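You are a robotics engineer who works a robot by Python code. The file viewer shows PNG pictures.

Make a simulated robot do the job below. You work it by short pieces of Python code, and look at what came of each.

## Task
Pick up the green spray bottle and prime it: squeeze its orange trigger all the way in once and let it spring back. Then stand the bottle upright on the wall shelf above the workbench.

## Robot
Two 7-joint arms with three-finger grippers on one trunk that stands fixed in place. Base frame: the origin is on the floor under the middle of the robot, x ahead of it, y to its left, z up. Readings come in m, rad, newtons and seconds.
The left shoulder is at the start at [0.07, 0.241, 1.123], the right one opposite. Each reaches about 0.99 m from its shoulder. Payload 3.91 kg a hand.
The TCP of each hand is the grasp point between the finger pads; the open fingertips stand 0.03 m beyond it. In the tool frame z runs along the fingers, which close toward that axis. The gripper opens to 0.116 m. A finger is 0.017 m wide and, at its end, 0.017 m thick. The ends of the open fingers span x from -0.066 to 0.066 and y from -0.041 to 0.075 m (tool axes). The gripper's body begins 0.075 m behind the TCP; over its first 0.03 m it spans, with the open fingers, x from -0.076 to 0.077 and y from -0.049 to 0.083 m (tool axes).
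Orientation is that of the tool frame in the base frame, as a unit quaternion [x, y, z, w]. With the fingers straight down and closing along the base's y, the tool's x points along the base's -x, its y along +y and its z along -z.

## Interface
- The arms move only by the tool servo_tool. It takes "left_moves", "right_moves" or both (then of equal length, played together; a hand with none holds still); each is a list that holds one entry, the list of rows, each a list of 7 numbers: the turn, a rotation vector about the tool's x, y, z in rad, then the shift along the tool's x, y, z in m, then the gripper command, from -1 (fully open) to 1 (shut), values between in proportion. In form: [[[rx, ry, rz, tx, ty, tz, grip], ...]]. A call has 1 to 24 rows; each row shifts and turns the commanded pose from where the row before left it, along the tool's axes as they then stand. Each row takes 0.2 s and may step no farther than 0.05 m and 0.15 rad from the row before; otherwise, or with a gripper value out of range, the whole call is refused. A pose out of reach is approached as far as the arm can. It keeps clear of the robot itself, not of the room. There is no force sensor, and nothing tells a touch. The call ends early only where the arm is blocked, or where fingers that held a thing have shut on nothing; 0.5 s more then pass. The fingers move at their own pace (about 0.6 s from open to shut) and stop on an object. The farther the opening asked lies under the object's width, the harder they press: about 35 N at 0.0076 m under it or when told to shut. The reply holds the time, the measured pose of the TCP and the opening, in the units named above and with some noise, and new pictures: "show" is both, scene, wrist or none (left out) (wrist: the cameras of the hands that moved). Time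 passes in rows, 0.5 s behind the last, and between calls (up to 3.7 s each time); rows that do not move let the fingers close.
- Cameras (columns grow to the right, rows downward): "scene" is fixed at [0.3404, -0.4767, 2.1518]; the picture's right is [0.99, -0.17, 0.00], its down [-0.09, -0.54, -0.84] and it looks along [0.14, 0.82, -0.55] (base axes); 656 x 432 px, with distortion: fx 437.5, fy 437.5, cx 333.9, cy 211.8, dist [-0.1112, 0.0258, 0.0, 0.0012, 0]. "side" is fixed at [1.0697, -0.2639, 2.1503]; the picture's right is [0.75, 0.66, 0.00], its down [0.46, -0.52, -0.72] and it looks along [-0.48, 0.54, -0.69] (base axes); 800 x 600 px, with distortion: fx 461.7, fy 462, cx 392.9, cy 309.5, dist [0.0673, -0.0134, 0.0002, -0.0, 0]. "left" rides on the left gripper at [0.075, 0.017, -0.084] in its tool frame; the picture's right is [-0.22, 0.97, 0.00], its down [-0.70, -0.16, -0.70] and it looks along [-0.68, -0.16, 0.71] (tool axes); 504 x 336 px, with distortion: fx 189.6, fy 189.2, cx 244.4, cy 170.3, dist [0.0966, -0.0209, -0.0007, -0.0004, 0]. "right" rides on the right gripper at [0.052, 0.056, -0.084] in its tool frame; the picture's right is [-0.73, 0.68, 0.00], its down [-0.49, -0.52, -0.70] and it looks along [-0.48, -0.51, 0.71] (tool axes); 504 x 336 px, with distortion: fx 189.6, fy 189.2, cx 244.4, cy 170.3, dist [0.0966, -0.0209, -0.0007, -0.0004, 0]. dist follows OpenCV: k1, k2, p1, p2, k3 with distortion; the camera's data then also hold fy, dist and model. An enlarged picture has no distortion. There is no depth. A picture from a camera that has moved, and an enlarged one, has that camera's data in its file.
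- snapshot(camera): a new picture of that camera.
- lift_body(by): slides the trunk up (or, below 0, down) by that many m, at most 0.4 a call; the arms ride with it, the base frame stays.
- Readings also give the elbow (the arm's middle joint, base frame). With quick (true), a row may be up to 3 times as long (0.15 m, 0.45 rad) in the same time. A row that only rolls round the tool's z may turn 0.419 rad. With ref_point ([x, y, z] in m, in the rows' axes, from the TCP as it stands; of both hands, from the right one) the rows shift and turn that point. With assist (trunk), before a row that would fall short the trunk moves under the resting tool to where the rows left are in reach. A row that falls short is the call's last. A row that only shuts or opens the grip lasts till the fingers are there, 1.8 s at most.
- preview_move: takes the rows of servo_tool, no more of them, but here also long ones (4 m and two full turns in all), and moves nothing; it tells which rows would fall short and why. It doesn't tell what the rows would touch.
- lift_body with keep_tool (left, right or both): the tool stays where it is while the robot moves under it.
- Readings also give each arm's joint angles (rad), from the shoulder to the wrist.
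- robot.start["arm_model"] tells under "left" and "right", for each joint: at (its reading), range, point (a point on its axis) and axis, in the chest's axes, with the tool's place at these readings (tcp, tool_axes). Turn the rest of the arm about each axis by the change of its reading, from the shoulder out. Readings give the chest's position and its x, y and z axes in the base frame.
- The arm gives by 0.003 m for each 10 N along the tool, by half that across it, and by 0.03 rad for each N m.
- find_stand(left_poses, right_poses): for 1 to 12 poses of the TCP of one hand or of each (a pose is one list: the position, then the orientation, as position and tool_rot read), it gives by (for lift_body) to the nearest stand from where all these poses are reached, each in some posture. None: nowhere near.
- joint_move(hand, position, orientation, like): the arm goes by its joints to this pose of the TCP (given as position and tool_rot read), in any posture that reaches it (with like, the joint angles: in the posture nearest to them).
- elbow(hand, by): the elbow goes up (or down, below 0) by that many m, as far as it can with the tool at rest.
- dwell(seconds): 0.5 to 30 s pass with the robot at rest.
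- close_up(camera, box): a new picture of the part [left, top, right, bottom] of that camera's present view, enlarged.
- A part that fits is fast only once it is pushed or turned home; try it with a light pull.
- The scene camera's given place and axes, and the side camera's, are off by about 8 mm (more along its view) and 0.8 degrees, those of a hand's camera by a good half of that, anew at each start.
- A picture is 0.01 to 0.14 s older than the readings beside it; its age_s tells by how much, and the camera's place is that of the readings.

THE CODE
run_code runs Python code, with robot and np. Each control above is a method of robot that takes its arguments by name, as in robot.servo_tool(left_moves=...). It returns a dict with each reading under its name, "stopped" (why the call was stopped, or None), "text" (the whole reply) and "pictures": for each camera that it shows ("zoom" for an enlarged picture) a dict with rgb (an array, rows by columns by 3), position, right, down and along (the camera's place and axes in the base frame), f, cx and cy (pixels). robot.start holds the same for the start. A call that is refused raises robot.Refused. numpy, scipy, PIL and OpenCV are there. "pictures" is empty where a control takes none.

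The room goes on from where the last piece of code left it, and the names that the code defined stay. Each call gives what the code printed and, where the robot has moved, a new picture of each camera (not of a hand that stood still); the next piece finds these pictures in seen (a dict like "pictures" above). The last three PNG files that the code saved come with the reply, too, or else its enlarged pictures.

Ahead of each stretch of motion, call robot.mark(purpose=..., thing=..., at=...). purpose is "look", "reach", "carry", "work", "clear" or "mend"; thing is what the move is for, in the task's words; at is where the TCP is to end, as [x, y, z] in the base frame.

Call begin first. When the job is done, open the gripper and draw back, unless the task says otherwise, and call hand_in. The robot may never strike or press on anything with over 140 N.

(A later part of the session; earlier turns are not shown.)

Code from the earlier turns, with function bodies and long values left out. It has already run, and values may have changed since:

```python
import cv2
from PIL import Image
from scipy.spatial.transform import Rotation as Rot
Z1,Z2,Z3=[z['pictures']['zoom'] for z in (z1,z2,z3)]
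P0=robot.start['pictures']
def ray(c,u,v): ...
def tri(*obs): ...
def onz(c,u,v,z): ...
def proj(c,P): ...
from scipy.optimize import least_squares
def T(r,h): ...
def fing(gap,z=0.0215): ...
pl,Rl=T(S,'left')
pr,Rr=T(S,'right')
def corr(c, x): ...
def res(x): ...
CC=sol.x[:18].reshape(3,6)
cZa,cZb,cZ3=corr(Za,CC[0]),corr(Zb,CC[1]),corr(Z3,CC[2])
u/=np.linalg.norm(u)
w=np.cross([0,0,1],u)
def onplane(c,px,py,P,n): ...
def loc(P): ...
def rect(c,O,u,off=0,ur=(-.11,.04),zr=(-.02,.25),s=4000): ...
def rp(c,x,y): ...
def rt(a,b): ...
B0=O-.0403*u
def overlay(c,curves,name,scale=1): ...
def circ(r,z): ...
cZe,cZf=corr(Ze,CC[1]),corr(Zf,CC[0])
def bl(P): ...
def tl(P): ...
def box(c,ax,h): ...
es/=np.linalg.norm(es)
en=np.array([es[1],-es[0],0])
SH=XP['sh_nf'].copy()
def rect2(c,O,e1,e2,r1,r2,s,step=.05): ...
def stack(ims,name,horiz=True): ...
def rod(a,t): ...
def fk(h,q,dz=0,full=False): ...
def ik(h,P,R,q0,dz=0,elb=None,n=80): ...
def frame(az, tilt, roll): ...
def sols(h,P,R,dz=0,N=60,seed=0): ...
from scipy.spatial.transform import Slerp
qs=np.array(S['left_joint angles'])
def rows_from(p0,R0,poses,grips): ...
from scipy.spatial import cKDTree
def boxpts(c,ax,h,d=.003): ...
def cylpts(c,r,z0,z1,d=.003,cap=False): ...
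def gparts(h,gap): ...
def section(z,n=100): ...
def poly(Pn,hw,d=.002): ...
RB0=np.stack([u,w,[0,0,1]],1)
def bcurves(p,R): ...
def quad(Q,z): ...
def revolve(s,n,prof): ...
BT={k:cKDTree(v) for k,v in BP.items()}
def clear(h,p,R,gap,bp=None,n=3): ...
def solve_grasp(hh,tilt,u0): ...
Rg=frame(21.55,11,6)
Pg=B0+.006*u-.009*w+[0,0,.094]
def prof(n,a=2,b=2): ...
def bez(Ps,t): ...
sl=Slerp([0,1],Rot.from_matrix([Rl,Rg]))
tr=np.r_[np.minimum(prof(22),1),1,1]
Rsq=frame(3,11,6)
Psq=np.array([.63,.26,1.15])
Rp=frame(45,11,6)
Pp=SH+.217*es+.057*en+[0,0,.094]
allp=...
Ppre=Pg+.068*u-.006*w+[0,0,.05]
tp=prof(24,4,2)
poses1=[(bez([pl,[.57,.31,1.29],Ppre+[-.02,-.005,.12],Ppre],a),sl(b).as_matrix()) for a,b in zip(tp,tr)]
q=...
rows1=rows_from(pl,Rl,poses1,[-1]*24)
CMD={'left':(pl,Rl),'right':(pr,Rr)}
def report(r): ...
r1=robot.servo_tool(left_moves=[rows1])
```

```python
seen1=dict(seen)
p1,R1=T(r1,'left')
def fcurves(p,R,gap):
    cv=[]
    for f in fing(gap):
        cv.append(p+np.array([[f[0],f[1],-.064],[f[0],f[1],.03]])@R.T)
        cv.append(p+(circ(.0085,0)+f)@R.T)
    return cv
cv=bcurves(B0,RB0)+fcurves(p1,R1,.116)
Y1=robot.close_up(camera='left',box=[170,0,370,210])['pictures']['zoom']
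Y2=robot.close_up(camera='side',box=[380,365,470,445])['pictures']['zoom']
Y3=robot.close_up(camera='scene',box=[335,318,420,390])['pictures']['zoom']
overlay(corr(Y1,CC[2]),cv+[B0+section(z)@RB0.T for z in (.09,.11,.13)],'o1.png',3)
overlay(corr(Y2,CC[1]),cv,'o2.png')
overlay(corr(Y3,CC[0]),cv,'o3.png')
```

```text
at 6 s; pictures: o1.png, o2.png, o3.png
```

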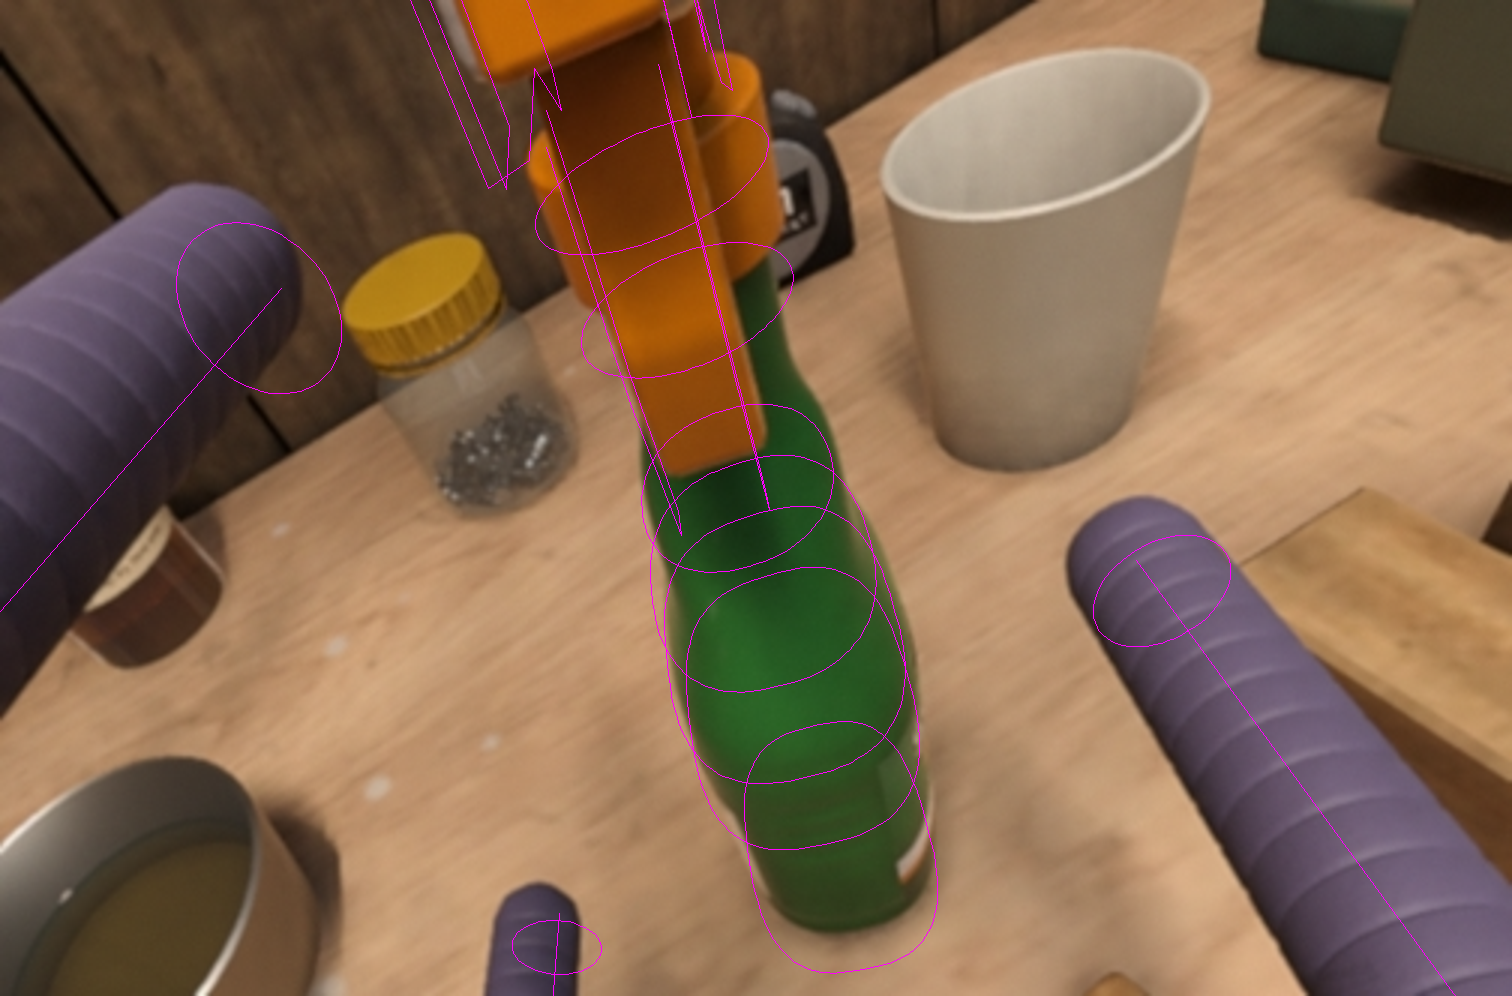

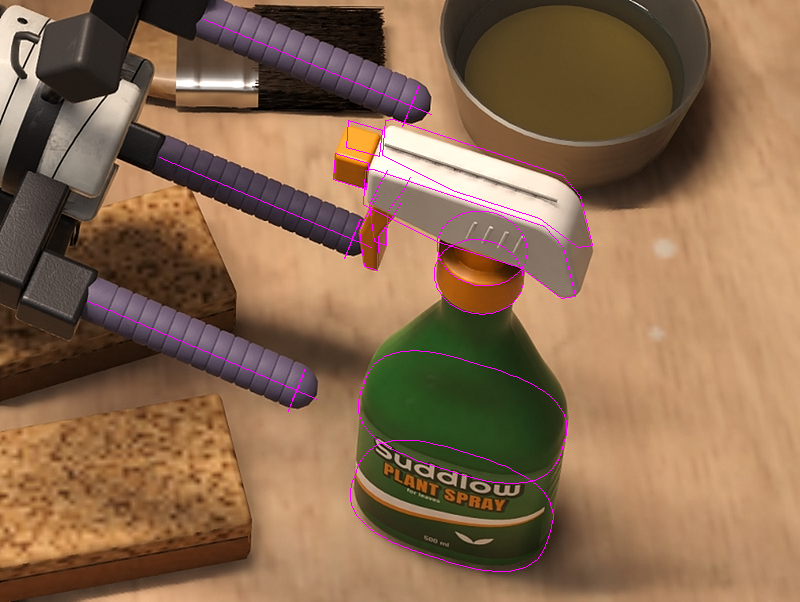

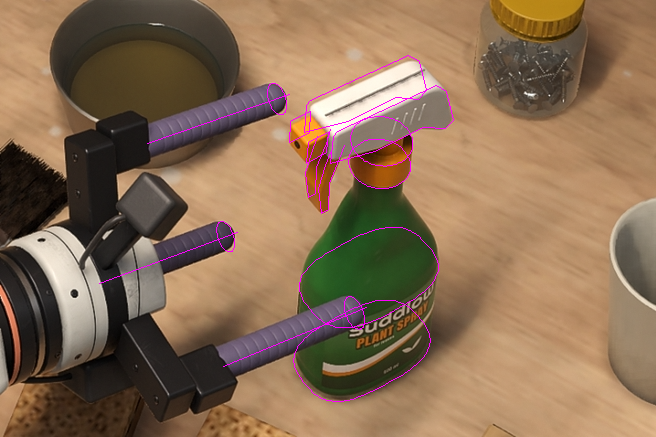

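```python
def purple_edges(c):
    im=cv2.GaussianBlur(c['rgb'].astype(np.float32),(0,0),.8)
    sc_=4;big=cv2.resize(im,None,fx=sc_,fy=sc_,interpolation=cv2.INTER_CUBIC)
    m=((big[...,2]-big[...,1])>0.04*big[...,1]+1).astype(np.uint8)
    m=cv2.morphologyEx(m,cv2.MORPH_OPEN,np.ones((15,15)))
    cs,_=cv2.findContours(m,cv2.RETR_EXTERNAL,cv2.CHAIN_APPROX_NONE)
    E=np.vstack([k[::12,0] for k in cs if cv2.contourArea(k)>8000]);E=(E+.5)/sc_-.5
    H,W=im.shape[:2];return E[(E[:,0]>3)&(E[:,0]<W-4)&(E[:,1]>3)&(E[:,1]<H-4)]
def camrays(c,E):
    A=np.stack([c['right'],c['down'],c['along']],1)
    return np.array([ray(c,*e)[1] for e in E])@A
def segdist(o,D,a,b):
    ax=b-a;L=np.linalg.norm(ax);ax=ax/L;w0=a-o
    bb=D@ax;d=D@w0;e=ax@w0
    s=np.clip((bb*d-e)/(1-bb**2),0,L);Q=a+s[:,None]*ax-o
    return np.linalg.norm(np.cross(Q,D),axis=1),s,np.linalg.norm(Q,axis=1)
def fres(c,Dc,p,R,gap,x):
    cc=corr(c,x);D=Dc@np.stack([cc['right'],cc['down'],cc['along']],1).T
    o=[segdist(cc['position'],D,p+R@a,p+R@b) for a,b in zip(fing(gap,-.064),fing(gap))]
    o=np.array(o);k=o[:,0].argmin(0);i=np.arange(len(D));return o[k,0,i]-.0085,o[k,1,i],o[k,2,i]
HC={}
for h,c,p,R in (('left',seen1['left'],p1,R1),('right',P0['right'],pr,Rr)):
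    E=purple_edges(c);Dc=camrays(c,E);d,s,rg=fres(c,Dc,p,R,.116,np.zeros(6));k=(np.abs(d)<.004)&(s>.025);Dc=Dc[k]
    def f(x):
        d,s,rg=fres(c,Dc,p,R,.116,x[:6]);return np.r_[(d/rg*190-x[6])/1.5,x[:3]/.004,x[3:6]/.007]
    so=least_squares(f,np.zeros(7),loss='soft_l1',x_scale=[.01]*6+[1]);print(h,so.x,k.sum(),so.fun.std())
    cc=corr(c,so.x[:6]);HC[h]=((cc['position']-p)@R,np.array([cc['right'],cc['down'],cc['along']])@R)
    print((c['position']-p)@R,HC[h][0])
    globals()['X'+h]=so.x[:6]
overlay(corr(Y1,Xleft),cv+[B0+section(z)@RB0.T for z in (.09,.11,.13)],'o1.png',3)
```

```text
left [ 0.0025  0.0028 -0.004  -0.0083 -0.0049 -0.0031 -1.9851] 213 0.3848291931071374
[ 0.0765  0.0155 -0.0842] [ 0.0767  0.0182 -0.0891]
right [-0.0006  0.0003  0.0083  0.0014 -0.0039 -0.0017 -0.9139] 108 0.33271052849557753
[ 0.0525  0.0558 -0.0858] [ 0.0488  0.051  -0.0801]
at 6 s; pictures: o1.png
```

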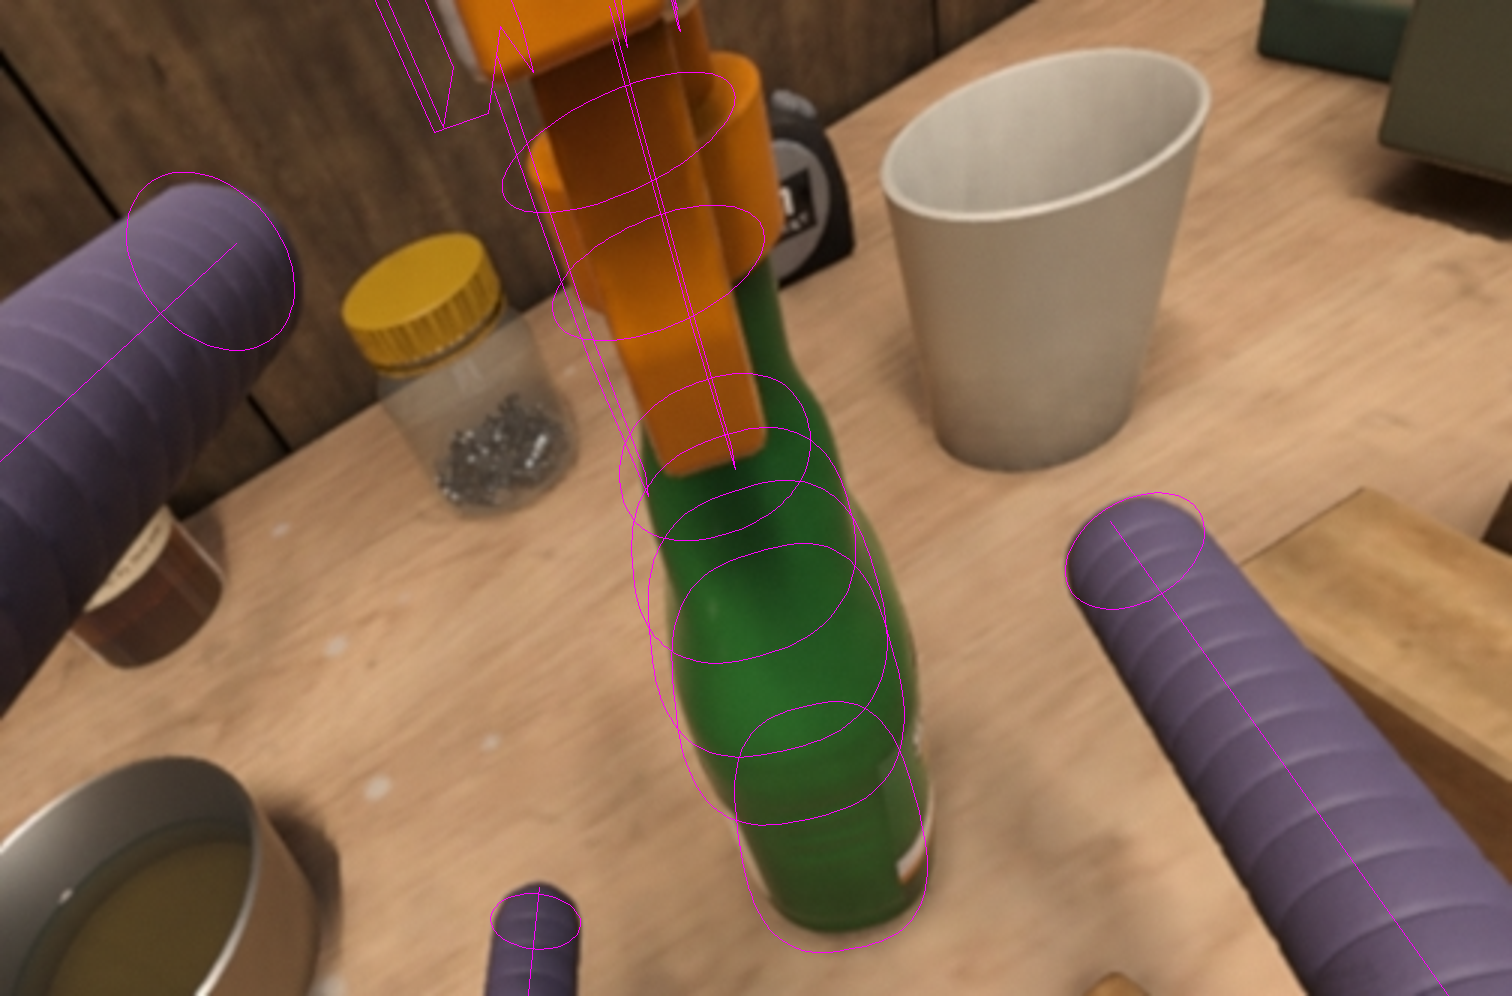

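```python
cY1=corr(Y1,Xleft);c2=corr(Z2,CC[1])
for a,b in [((377,789),(568,254)),((490,742),(561,330)),((335,646),(740,255))]:
    print(tri((cY1,(a[0]-1)/3,(a[1]-1)/3),(c2,*b)))
cl1=corr(seen1['left'],Xleft)
print('sand',tri((cl1,299,246),(cZe,361,163)),tri((cl1,343,207),(cZe,381,235)))
print('ttip',bl(tri((cY1,716/3,462/3),(cZb,279,214))[0]))
for i in range(4):
    s=robot.snapshot(camera='left');print(s['pictures']['left']['position'],s.get('left_position'))
Pg=B0+.006*u-.008*w+[0,0,.095]
poses2=[(bez([Ppre,Pg+.03*u-.004*w+[0,0,.012],Pg],a),Rg) for a in prof(8,2,3)]
gaps2=[.116,.116,.116,.112,.108,.104,.104,.104]
for (p,R),g in zip(poses2,gaps2):print(p,clear('left',p,R,g,(B0+.001*w,RB0),4))
```

```text
(array([0.6448, 0.5566, 0.8793]), [0.0008, 0.0008])
(array([0.668 , 0.5184, 0.8799]), [0.0006, 0.0006])
(array([0.7082, 0.6123, 0.8798]), [0.0006, 0.0006])
sand (array([0.5589, 0.357 , 0.9064]), [0.0013, 0.0013]) (array([0.6069, 0.3223, 0.9065]), [0.0016, 0.0016])
ttip [0.0416 0.0039 0.1576]
[0.5241 0.335  1.1099] None
[0.5241 0.335  1.1099] None
[0.5241 0.335  1.1099] None
[0.5241 0.335  1.1099] None
[0.5829 0.3847 1.0156] [(0.0229, 'fB', 'head'), (0.0282, 'fB', 'trig'), (0.0332, 'fB', 'body'), (0.0352, 'fC', 'body')]
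[0.5916 0.3873 1.0074] [(0.0237, 'fB', 'head'), (0.0254, 'fB', 'body'), (0.0274, 'fB', 'trig'), (0.0298, 'fC', 'body')]
[0.6041 0.391  0.9964] [(0.018, 'fB', 'body'), (0.0234, 'fC', 'body'), (0.0246, 'fA', 'body'), (0.0258, 'fB', 'head')]
[0.6162 0.3944 0.9871] [(0.0135, 'fB', 'body'), (0.018, 'fC', 'body'), (0.0202, 'fA', 'body'), (0.0242, 'fB', 'trig')]
[0.6278 0.3976 0.9794] [(0.0124, 'fB', 'body'), (0.0141, 'fC', 'body'), (0.0182, 'fA', 'body'), (0.0218, 'rC', 'sand')]
[0.6362 0.3998 0.9747] [(0.0117, 'fC', 'body'), (0.0125, 'fB', 'body'), (0.0169, 'fA', 'body'), (0.0181, 'rC', 'sand')]
[0.6417 0.4012 0.9721] [(0.011, 'fC', 'body'), (0.0118, 'fB', 'body'), (0.0163, 'cam', 'head'), (0.0166, 'rC', 'sand')]
[0.6444 0.4019 0.971 ] [(0.0106, 'fC', 'body'), (0.0114, 'fB', 'body'), (0.0148, 'cam', 'head'), (0.0161, 'rC', 'sand')]
at 6 s; pictures: none, as the robot has not moved
```

```python
G=lambda gap:float(np.clip(1-2*gap/.116,-1,1))
Pg=B0+.006*u-.0075*w+[0,0,.095]
poses2=[(bez([Ppre,Pg+.03*u-.004*w+[0,0,.012],Pg],a),Rg) for a in prof(8,2,3)]
poses2+=[poses2[-1]]*4
g2=[G(g) for g in gaps2+[.09,.077,.066,0]]
rows2=rows_from(*CMD['left'],poses2,g2)
robot.mark(purpose='reach',thing='green spray bottle',at=Pg.tolist())
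r2=robot.servo_tool(left_moves=[rows2]);CMD['left']=poses2[-1];report(r2)
p2,R2=T(r2,'left')
cv=bcurves(B0,RB0)+fcurves(p2,R2,r2['left_finger_gap'])
Y4=robot.close_up(camera='side',box=[390,370,470,445])['pictures']['zoom']
Y5=robot.close_up(camera='scene',box=[345,322,420,390])['pictures']['zoom']
overlay(corr(Y4,CC[1]),cv,'o2.png')
overlay(corr(Y5,CC[0]),cv,'o3.png',2)
```

```text
t: 9.6
left_position: [0.6444, 0.4019, 0.9722]
left_tool_rot: [0.764, 0.103, 0.619, -0.152]
left_finger_gap: 0.0667
left_joint angles: [2.41, 1.026, 0.284, 2.243, -2.69, -1.494, -0.62]
left_elbow: [0.2291, 0.5514, 1.2488]
right_position: [0.6126, -0.2395, 1.2819]
right_tool_rot: [-0.001, 1.0, 0.0, -0.001]
right_finger_gap: 0.116
right_joint angles: [2.796, 0.155, 0.22, 1.206, 0.433, -1.981, 0.799]
right_elbow: [0.224, -0.2898, 1.4554]
left joints allow a turn about the tool's z of: [3.142, -4.014]
trunk travel left (down, up): [-0.66, 0.18]
chest position: [0.0038, 0.0013, 1.1221]
chest axes: [[1.0, 0.0, -0.0035], [0.0, 1.0, -0.0008], [0.0035, 0.0008, 1.0]]
left err [-0.0002  0.0005  0.0012] [ 0.003  -0.002  -0.0017]
right err [-0.0012  0.0019  0.0015] [-0.     0.002 -0.   ]
at 10 s; pictures: scene, left, side, o2.png, o3.png
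```

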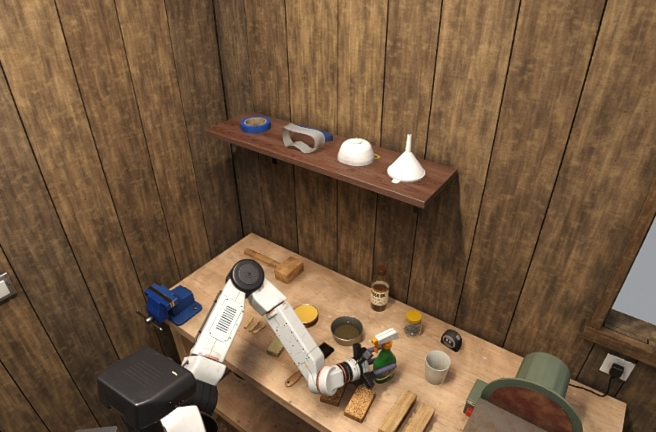

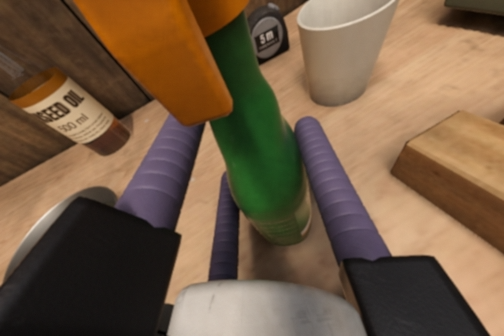

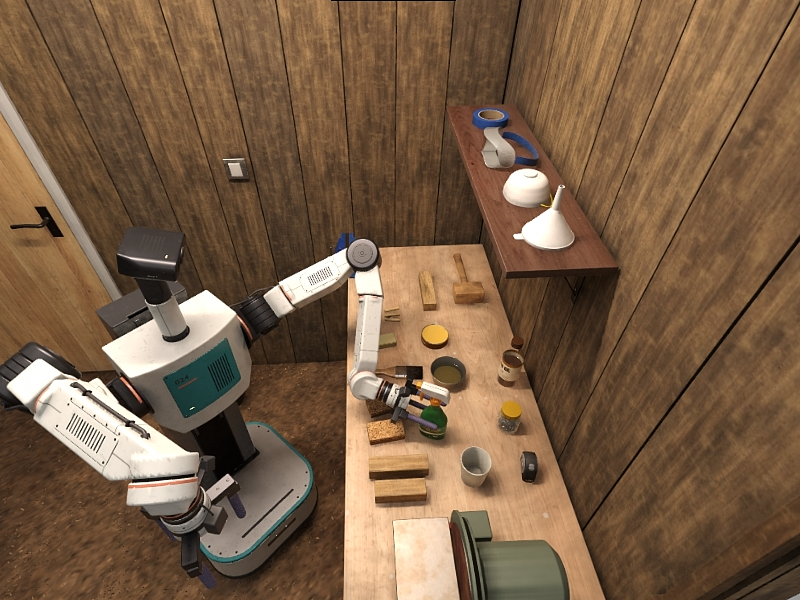

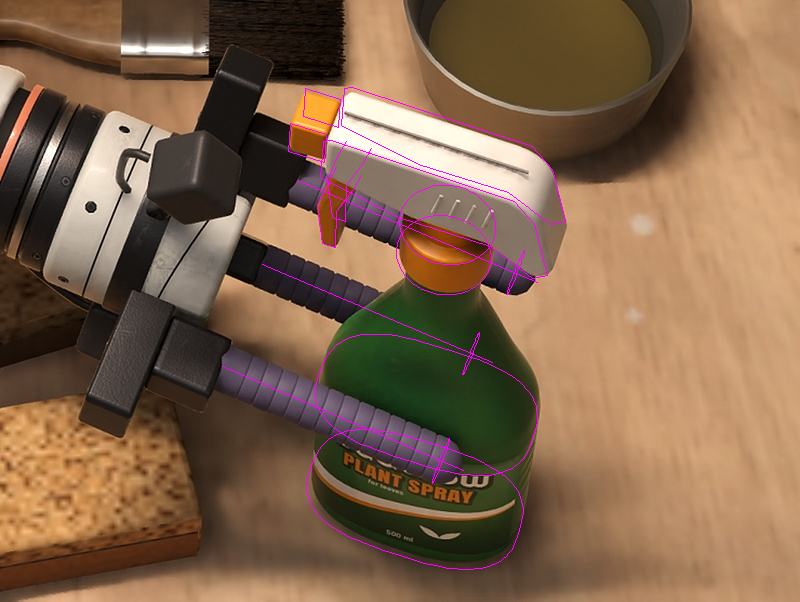

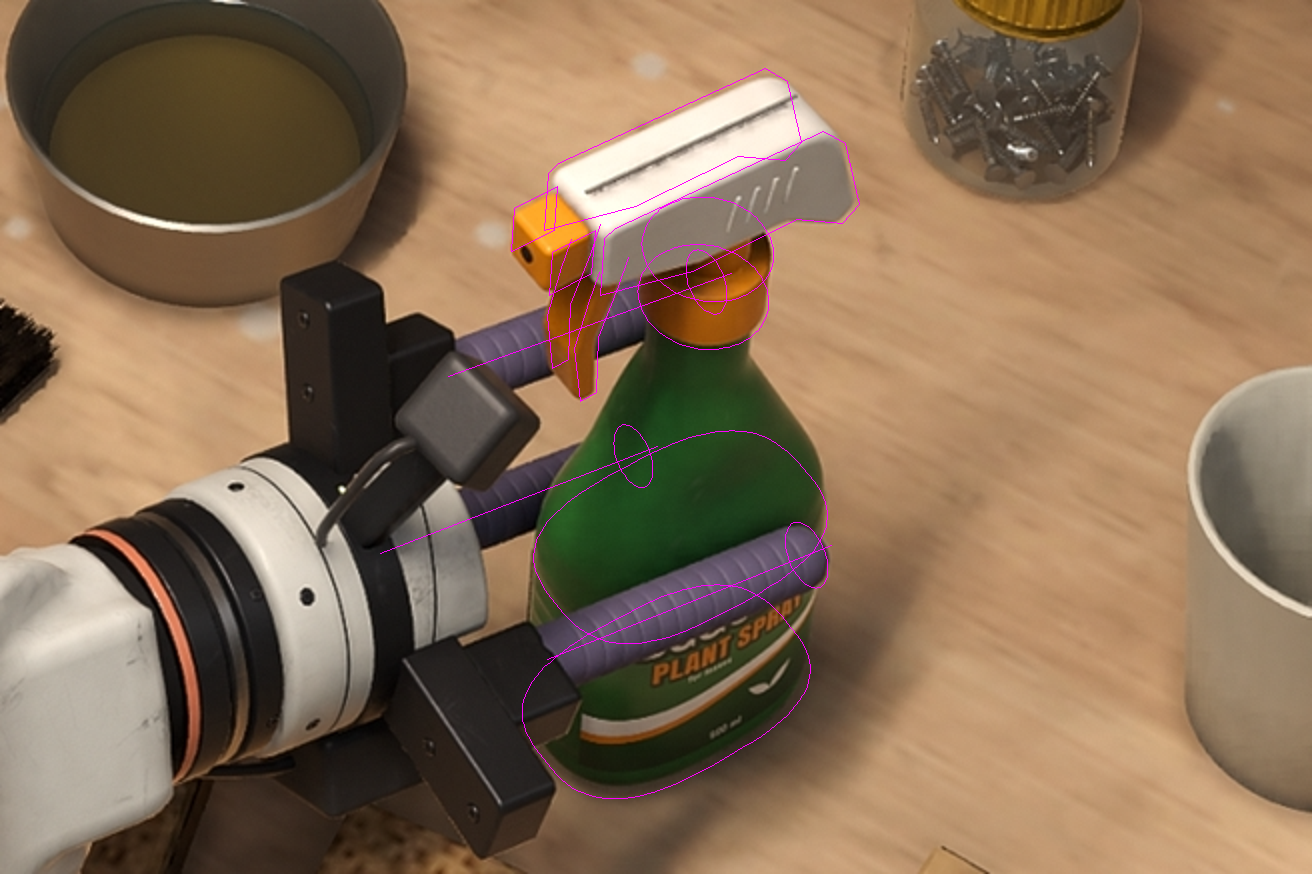

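```python
seen2=dict(seen)
Bt=((B0+.001*w-p2)@R2,R2.T@RB0)   # bottle in the left tool frame
def bpose(p,R):return p+R@Bt[0],R@Bt[1]
def pinch(rear,front,depth=.013):
    # right tool pose in the bottle frame: fingers C (rear) and B (front) at given (u,z)
    a=np.array([rear[0],0,rear[1]]);b=np.array([front[0],0,front[1]]);d=np.linalg.norm(b-a);r=d/1.732
    x=(b-a)/d;z=np.array([0,-1.,0]);y=np.cross(z,x)
    return (a+b)/2+y*r/2-z*depth,np.stack([x,y,z],1),2*r-.017
LT={k:cKDTree(v) for k,v in gparts('left',.0667).items()}
def clearLR(pL,RL,p,R,gap,n=4):
    bp=bpose(pL,RL);out=[]
    for k,v in gparts('right',gap).items():
        W=p+v@R.T
        for e,t in LT.items():out.append((round(float(t.query((W-pL)@RL,distance_upper_bound=.1)[0].min()),4),k,'L'+e))
        for e,t in BT.items():out.append((round(float(t.query((W-bp[0])@bp[1],distance_upper_bound=.1)[0].min()),4),k,e))
    return sorted(out)[:n]
Rsq=frame(5,11,6);Psq=np.array([.64,.25,1.13])
bp=bpose(Psq,Rsq)
pp,RR,gp=pinch((-.0503,.205),(.0575,.165));print(pp,gp)
Pin=bp[0]+bp[1]@pp;Rin=bp[1]@RR;print(Pin,Rin)
print(clearLR(Psq,Rsq,Pin,Rin,.116,8))
Pout=Pin-.05*Rin[:,2]
N=18
t3=prof(N,3,3)
slL=Slerp([0,1],Rot.from_matrix([Rg,Rsq]));slR=Slerp([0,1],Rot.from_matrix([Rr,Rin]))
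tL=np.r_[np.minimum(prof(15,3,3),1),1,1,1]
pL3=[(bez([Pg,Pg+[0,0,.15],Psq+[0,.06,0],Psq],t),slL(t*t*(3-2*t)).as_matrix()) for t in tL]
pR3=[(bez([pr,Pout-.12*Rin[:,2],Pout],t),slR(min(1,t)).as_matrix()) for t in t3]
qL=np.array(r2['left_joint angles']);qR=np.array(r2['right_joint angles'])
for a,b in zip(pL3,pR3):
    qL,e,el=ik('left',*a,qL);qR,e2,el2=ik('right',*b,qR)
    print(a[0].round(3),qL.round(2),round(e,3),'|',b[0].round(3),qR.round(2),round(e2,3),el2.round(2),clearLR(*a,*b,.116,1))
rL=rows_from(*CMD['left'],pL3,[1]*N);rR=rows_from(*CMD['right'],pR3,[-1]*N)
for rr in (rL,rR):print(np.linalg.norm(np.array(rr)[:,:3],axis=1).max(),np.linalg.norm(np.array(rr)[:,3:6],axis=1).max())
print(robot.preview_move(left_moves=[rL+[[0,0,0,0,0,0,1]]],right_moves=[rR+[[0,0,0,0,0,.05,-1]]])['text'])
```

```text
[0.0151 0.013  0.2161] 0.11577357000105705
[0.6331 0.2275 1.25  ] [[-0.9348 -0.3439 -0.0888]
 [-0.0841 -0.0288  0.996 ]
 [-0.3451  0.9386 -0.002 ]]
[(0.0049, 'fB', 'trig'), (0.0061, 'fB', 'LrB'), (0.0071, 'fC', 'head'), (0.0093, 'fB', 'LfB'), (0.0137, 'fB', 'Lcam'), (0.017, 'fB', 'Lpalm'), (0.0322, 'fC', 'body'), (0.0323, 'fB', 'body')]
[0.645 0.401 0.98 ] [ 2.42  1.02  0.29  2.24 -2.68 -1.48 -0.63] 0.0 | [ 0.615 -0.231  1.279] [ 2.78  0.16  0.23  1.2   0.44 -1.96  0.79] 0.0 [ 0.23 -0.29  1.46] [(inf, 'box', 'Lbox')]
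[0.645 0.4   0.998] [ 2.48  1.03  0.28  2.25 -2.65 -1.46 -0.67] 0.0 | [ 0.617 -0.212  1.277] [ 2.77  0.16  0.26  1.21  0.46 -1.93  0.79] 0.0 [ 0.23 -0.29  1.46] [(inf, 'box', 'Lbox')]
[0.644 0.397 1.021] [ 2.55  1.03  0.27  2.27 -2.61 -1.43 -0.73] 0.0 | [ 0.62  -0.183  1.275] [ 2.76  0.17  0.29  1.22  0.49 -1.88  0.78] 0.0 [ 0.23 -0.29  1.45] [(inf, 'box', 'Lbox')]
[0.644 0.391 1.048] [ 2.64  1.03  0.26  2.29 -2.57 -1.38 -0.79] 0.0 | [ 0.624 -0.147  1.271] [ 2.75  0.18  0.34  1.23  0.53 -1.81  0.75] 0.0 [ 0.24 -0.29  1.45] [(inf, 'box', 'Lbox')]
[0.644 0.381 1.07 ] [ 2.7   1.03  0.25  2.3  -2.54 -1.34 -0.84] 0.0 | [ 0.627 -0.111  1.268] [ 2.73  0.19  0.39  1.25  0.56 -1.72  0.71] 0.0 [ 0.24 -0.3   1.45] [(inf, 'box', 'Lbox')]
[0.643 0.369 1.087] [ 2.75  1.01  0.26  2.31 -2.52 -1.3  -0.88] 0.0 | [ 0.63  -0.078  1.265] [ 2.71  0.2   0.43  1.26  0.58 -1.63  0.67] 0.0 [ 0.25 -0.3   1.44] [(inf, 'box', 'Lbox')]
[0.643 0.356 1.101] [ 2.77  1.    0.27  2.32 -2.5  -1.26 -0.91] 0.0 | [ 0.633 -0.046  1.262] [ 2.68  0.21  0.48  1.29  0.61 -1.54  0.61] 0.0 [ 0.26 -0.3   1.44] [(inf, 'box', 'Lbox')]
[0.642 0.34  1.112] [ 2.79  0.99  0.29  2.33 -2.49 -1.23 -0.93] 0.0 | [ 0.635 -0.016  1.26 ] [ 2.65  0.23  0.52  1.31  0.64 -1.44  0.54] 0.0 [ 0.27 -0.31  1.43] [(inf, 'box', 'Lbox')]
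[0.641 0.324 1.119] [ 2.79  0.97  0.31  2.33 -2.48 -1.21 -0.94] 0.0 | [0.637 0.013 1.258] [ 2.62  0.24  0.57  1.33  0.67 -1.35  0.46] 0.0 [ 0.28 -0.31  1.43] [(inf, 'box', 'Lbox')]
[0.641 0.307 1.124] [ 2.79  0.94  0.34  2.34 -2.47 -1.19 -0.93] 0.0 | [0.638 0.04  1.256] [ 2.58  0.26  0.62  1.35  0.7  -1.26  0.37] 0.0 [ 0.29 -0.32  1.42] [(inf, 'box', 'Lbox')]
[0.641 0.29  1.128] [ 2.77  0.92  0.37  2.35 -2.46 -1.19 -0.92] 0.0 | [0.639 0.066 1.254] [ 2.53  0.27  0.68  1.36  0.74 -1.18  0.28] 0.0 [ 0.3  -0.32  1.41] [(inf, 'box', 'Lbox')]
[0.64  0.274 1.129] [ 2.75  0.89  0.41  2.35 -2.45 -1.2  -0.9 ] 0.0 | [0.64  0.09  1.253] [ 2.47  0.29  0.74  1.38  0.77 -1.1   0.17] 0.0 [ 0.31 -0.32  1.39] [(inf, 'box', 'Lbox')]
[0.64  0.262 1.13 ] [ 2.73  0.86  0.43  2.35 -2.44 -1.21 -0.88] 0.0 | [0.64  0.112 1.252] [ 2.4   0.3   0.81  1.38  0.82 -1.04  0.06] 0.0 [ 0.33 -0.33  1.38] [(0.0758, 'fB', 'LrA')]
[0.64  0.254 1.13 ] [ 2.72  0.84  0.45  2.35 -2.42 -1.22 -0.87] 0.0 | [0.64  0.133 1.251] [ 2.33  0.31  0.88  1.39  0.86 -0.99 -0.05] 0.0 [ 0.35 -0.33  1.36] [(0.0557, 'fB', 'LrA')]
[0.64 0.25 1.13] [ 2.71  0.83  0.46  2.35 -2.41 -1.23 -0.86] 0.0 | [0.639 0.152 1.25 ] [ 2.24  0.32  0.95  1.38  0.91 -0.96 -0.17] 0.0 [ 0.36 -0.33  1.33] [(0.041, 'fB', 'Lcam')]
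[0.64 0.25 1.13] [ 2.71  0.83  0.46  2.35 -2.41 -1.23 -0.86] 0.0 | [0.639 0.165 1.25 ] [ 2.18  0.32  1.01  1.38  0.95 -0.94 -0.25] 0.0 [ 0.38 -0.33  1.32] [(0.0273, 'fB', 'Lcam')]
[0.64 0.25 1.13] [ 2.71  0.83  0.46  2.35 -2.41 -1.23 -0.86] 0.0 | [0.638 0.174 1.25 ] [ 2.14  0.31  1.05  1.37  0.97 -0.93 -0.31] 0.0 [ 0.38 -0.33  1.3 ] [(0.0198, 'fB', 'Lcam')]
[0.64 0.25 1.13] [ 2.71  0.83  0.46  2.35 -2.41 -1.23 -0.86] 0.0 | [0.638 0.178 1.25 ] [ 2.11  0.31  1.07  1.36  0.98 -0.93 -0.34] 0.0 [ 0.39 -0.33  1.3 ] [(0.017, 'fB', 'Lcam')]
0.03602291904206635 0.027527001885793472
0.10775767920265325 0.037102466362050834
every row is in reach
at 10 s; pictures: scene, side
```

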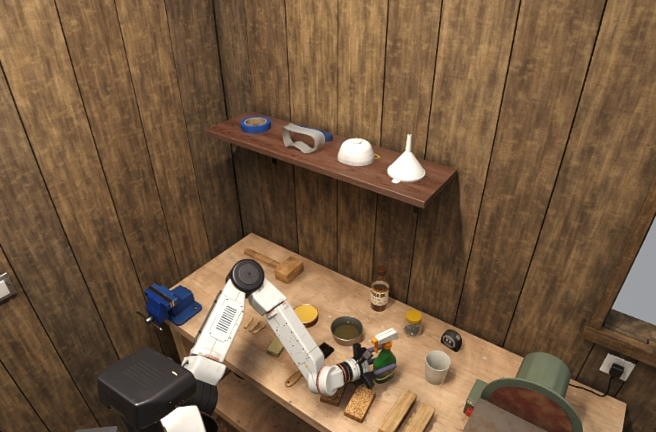

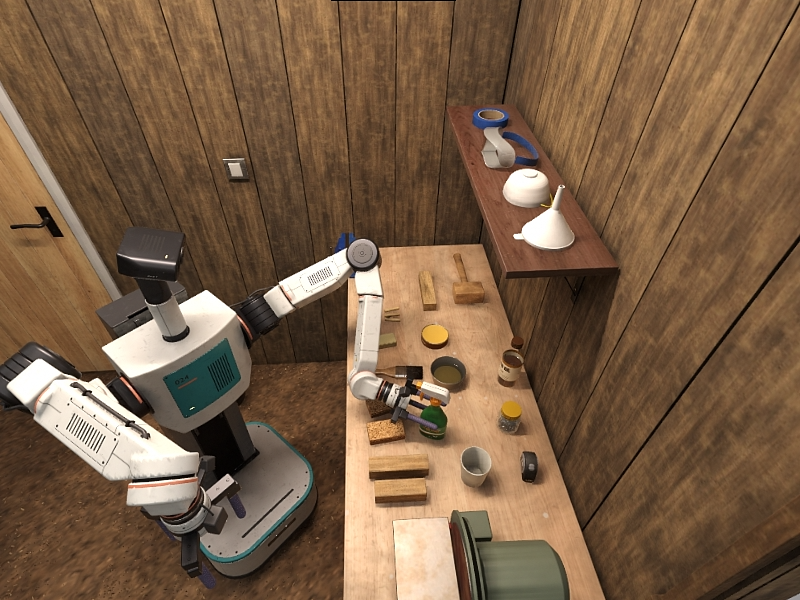

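```python
robot.mark(purpose='carry',thing='green spray bottle',at=Psq.tolist())
r3=robot.servo_tool(left_moves=[rL],right_moves=[rR]);CMD['left']=pL3[-1];CMD['right']=pR3[-1];report(r3)
p3,R3=T(r3,'left');q3,Q3=T(r3,'right')
def zoomat(cam,P,hw,hh=None):
    hh=hh or hw
    k={'scene':0,'side':1}[cam];x,y=proj(corr(P0[cam],CC[k]),P)[0]
    return corr(robot.close_up(camera=cam,box=[int(x-hw),int(y-hh),int(x+hw),int(y+hh)])['pictures']['zoom'],CC[k])
bp=bpose(p3,R3)
cv=bcurves(*bp)+fcurves(p3,R3,r3['left_finger_gap'])+fcurves(q3,Q3,.116)
ctr=bp[0]+bp[1]@[.01,.02,.16]
Y6=zoomat('side',ctr,50);Y7=zoomat('scene',ctr,50)
overlay(Y6,cv,'o2.png',2);overlay(Y7,cv,'o3.png',2)
```

```text
t: 14.2
left_position: [0.641, 0.2503, 1.131]
left_tool_rot: [0.773, -0.006, 0.631, -0.061]
left_finger_gap: 0.0653
left_joint angles: [2.628, 0.953, 0.586, 2.361, -2.375, -1.293, -0.984]
left_elbow: [0.2079, 0.5302, 1.3134]
right_position: [0.6381, 0.1783, 1.252]
right_tool_rot: [-0.153, 0.692, 0.699, 0.094]
right_finger_gap: 0.116
right_joint angles: [2.133, 0.321, 1.073, 1.389, 0.983, -0.909, -0.346]
right_elbow: [0.3825, -0.3305, 1.3022]
left joints allow a turn about the tool's z of: [3.316, -4.363]
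right joints allow a turn about the tool's z of: [3.316, -3.84]
trunk travel left (down, up): [-0.66, 0.18]
chest position: [0.0046, 0.0011, 1.1232]
chest axes: [[1.0, 0.0, -0.0044], [0.0, 1.0, -0.0012], [0.0044, 0.0012, 1.0]]
left err [0.001  0.0003 0.001 ] [-0.001   0.005   0.0015]
right err [0.0005 0.0006 0.0019] [-0.0029  0.0009 -0.005 ]
at 14 s; pictures: scene, right, left, side, o2.png, o3.png
```

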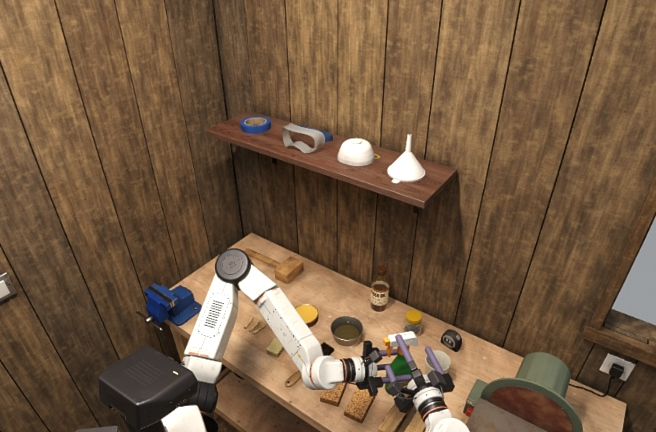

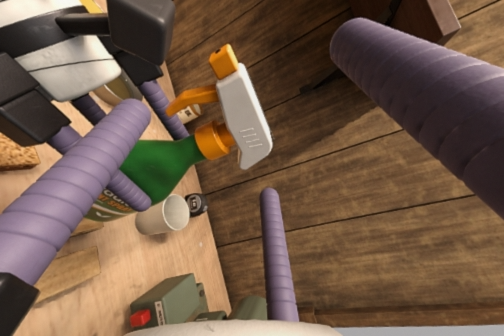

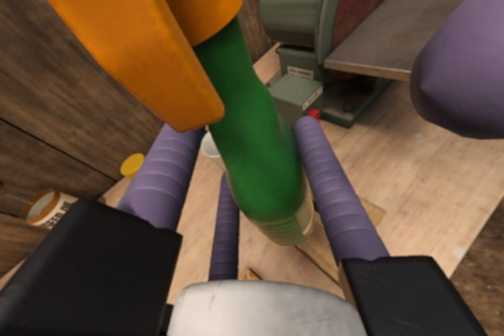

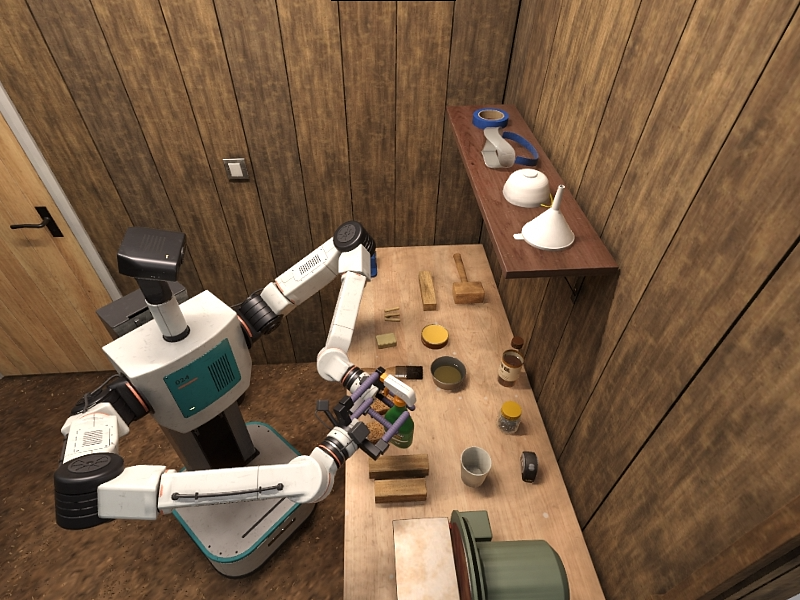

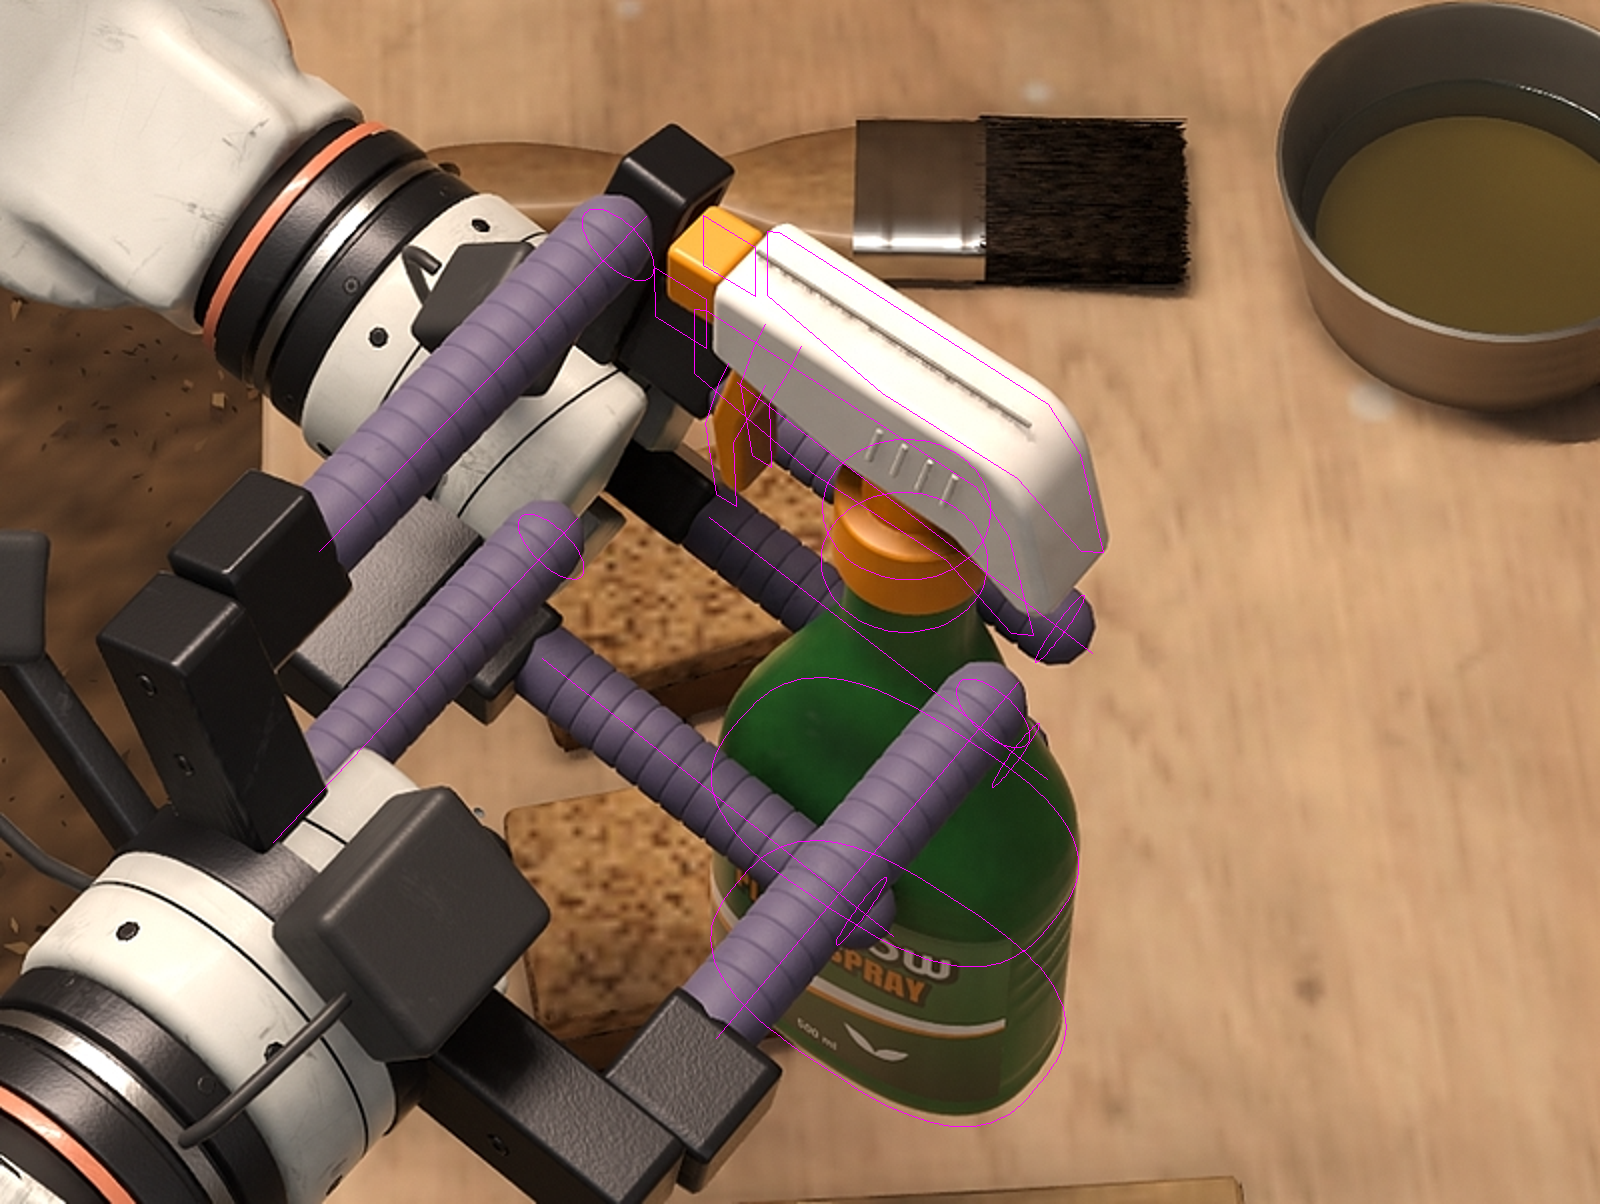

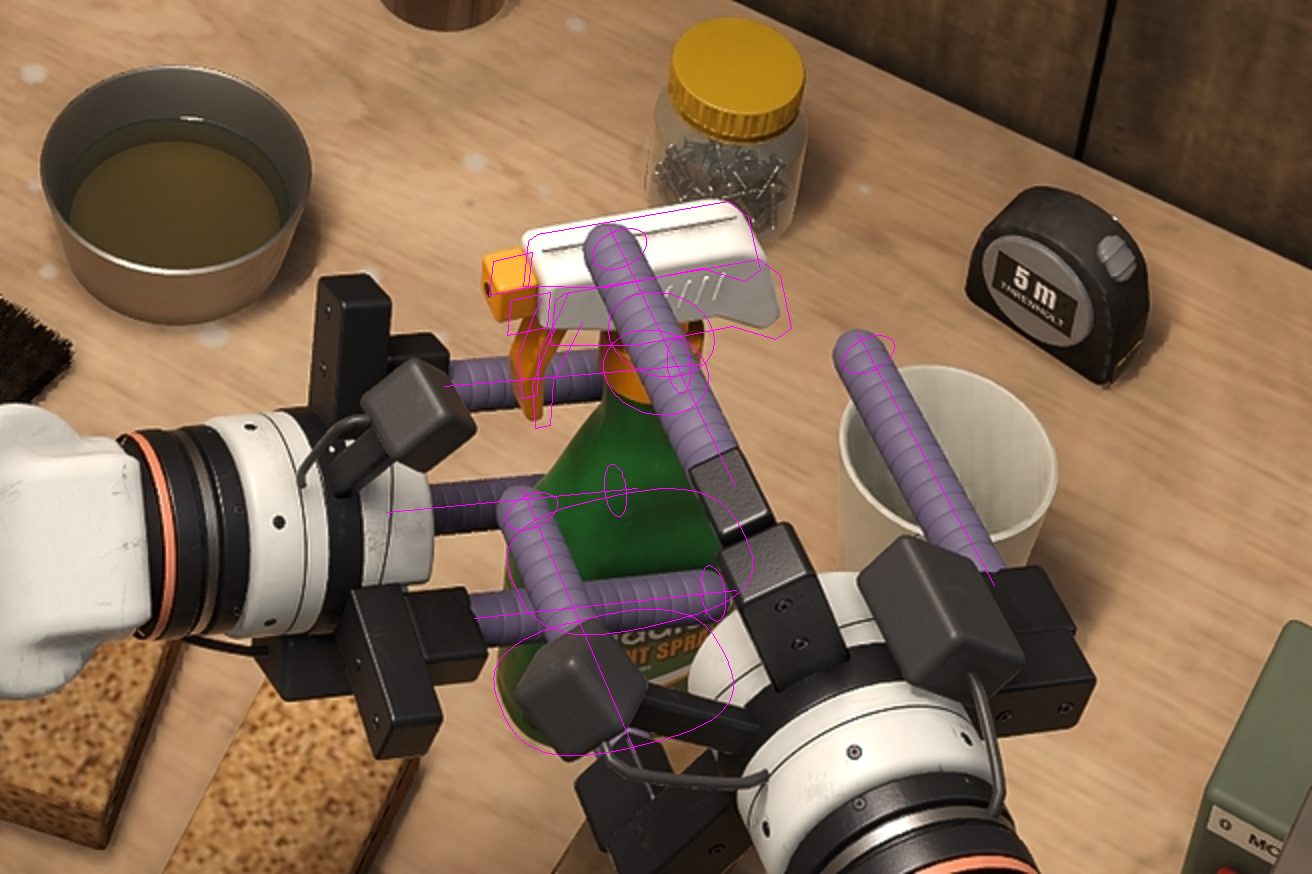

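```python
seen3=dict(seen)
h2=lambda a:((a[0]-.5)/2,(a[1]-.5)/2)
FE={'hf':[.0403,0,.227],'hb':[-.0252,0,.224],'rib1':[.0012,.0117,.2134],'rib4':[-.0168,.0121,.2137],'tail':[-.0339,.0113,.1838],'tt':[.0402,.0062,.1569],'noz':[.058,0,.2162],'leaf':[-.0165,.0248,.0318]}
obs=[(Y6,'hf',(757,252)),(Y6,'hb',(1030,426)),(Y6,'rib1',(877,431)),(Y6,'rib4',(955,476)),(Y6,'tail',(1040,615)),(Y6,'tt',(737,490)),(Y7,'hf',(543,250)),(Y7,'hb',(736,218)),(Y7,'rib4',(724,274)),(Y7,'tail',(768,327)),(Y7,'tt',(537,419)),(Y7,'noz',(487,290)),(Y6,'leaf',(844,1022))]
def fitpose(obs,p,R,wr=.05):
    def f(x):
        RR=R@Rot.from_rotvec(x[3:]).as_matrix();pp=p+R@x[:3]
        return np.r_[np.concatenate([(proj(c,pp+RR@np.array(FE[n] if isinstance(n,str) else n))[0]-h2(a)) for c,n,a in obs]),x[3:]/wr]
    s=least_squares(f,np.zeros(6),x_scale=.01);print(s.x,s.fun.round(1))
    return p+R@s.x[:3],R@Rot.from_rotvec(s.x[3:]).as_matrix()
bv=fitpose(obs,*bp)
F=fing(.116)
for i,(a,b) in enumerate([((612,234),(609,248)),((550,534),(520,508)),((988,698),(857,353))]):
    P,e=tri((Y6,*h2(a)),(Y7,*h2(b)));print('ABC'[i],(P-bv[0])@bv[1],e,'by reading',(q3+Q3@F[i]-bv[0])@bv[1])
Y8=robot.close_up(camera='right',box=[110,20,310,200])['pictures']['zoom']
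overlay(corr(Y8,Xright),bcurves(*bv)+fcurves(q3,Q3,.116),'o1.png',3)
Image.fromarray(Y8['rgb']).resize((1512,996),Image.BICUBIC).save('o2.png')
```

```text
[ 0.0076  0.0045 -0.0007  0.0478 -0.0317  0.0204] [ 2.1  0.3  2.4  1.1  3.8  0.3  2.3  1.3 -9.6 -1.8 -6.6 -1.9  1.2 -0.2
  0.3 -0.6  0.4 -0.4 -2.8  0.6 -1.4  1.4  1.4 -2.3  5.2  1.9  1.  -0.6
  0.4]
A [0.0442 0.0472 0.276 ] [0.0, 0.0] by reading [0.0416 0.049  0.2766]
B [0.0593 0.0401 0.1612] [0.0, 0.0] by reading [0.0568 0.0434 0.1626]
C [-0.0469  0.0455  0.2054] [0.0002, 0.0002] by reading [-0.0496  0.0482  0.2063]
at 14 s; pictures: o1.png, o2.png
```

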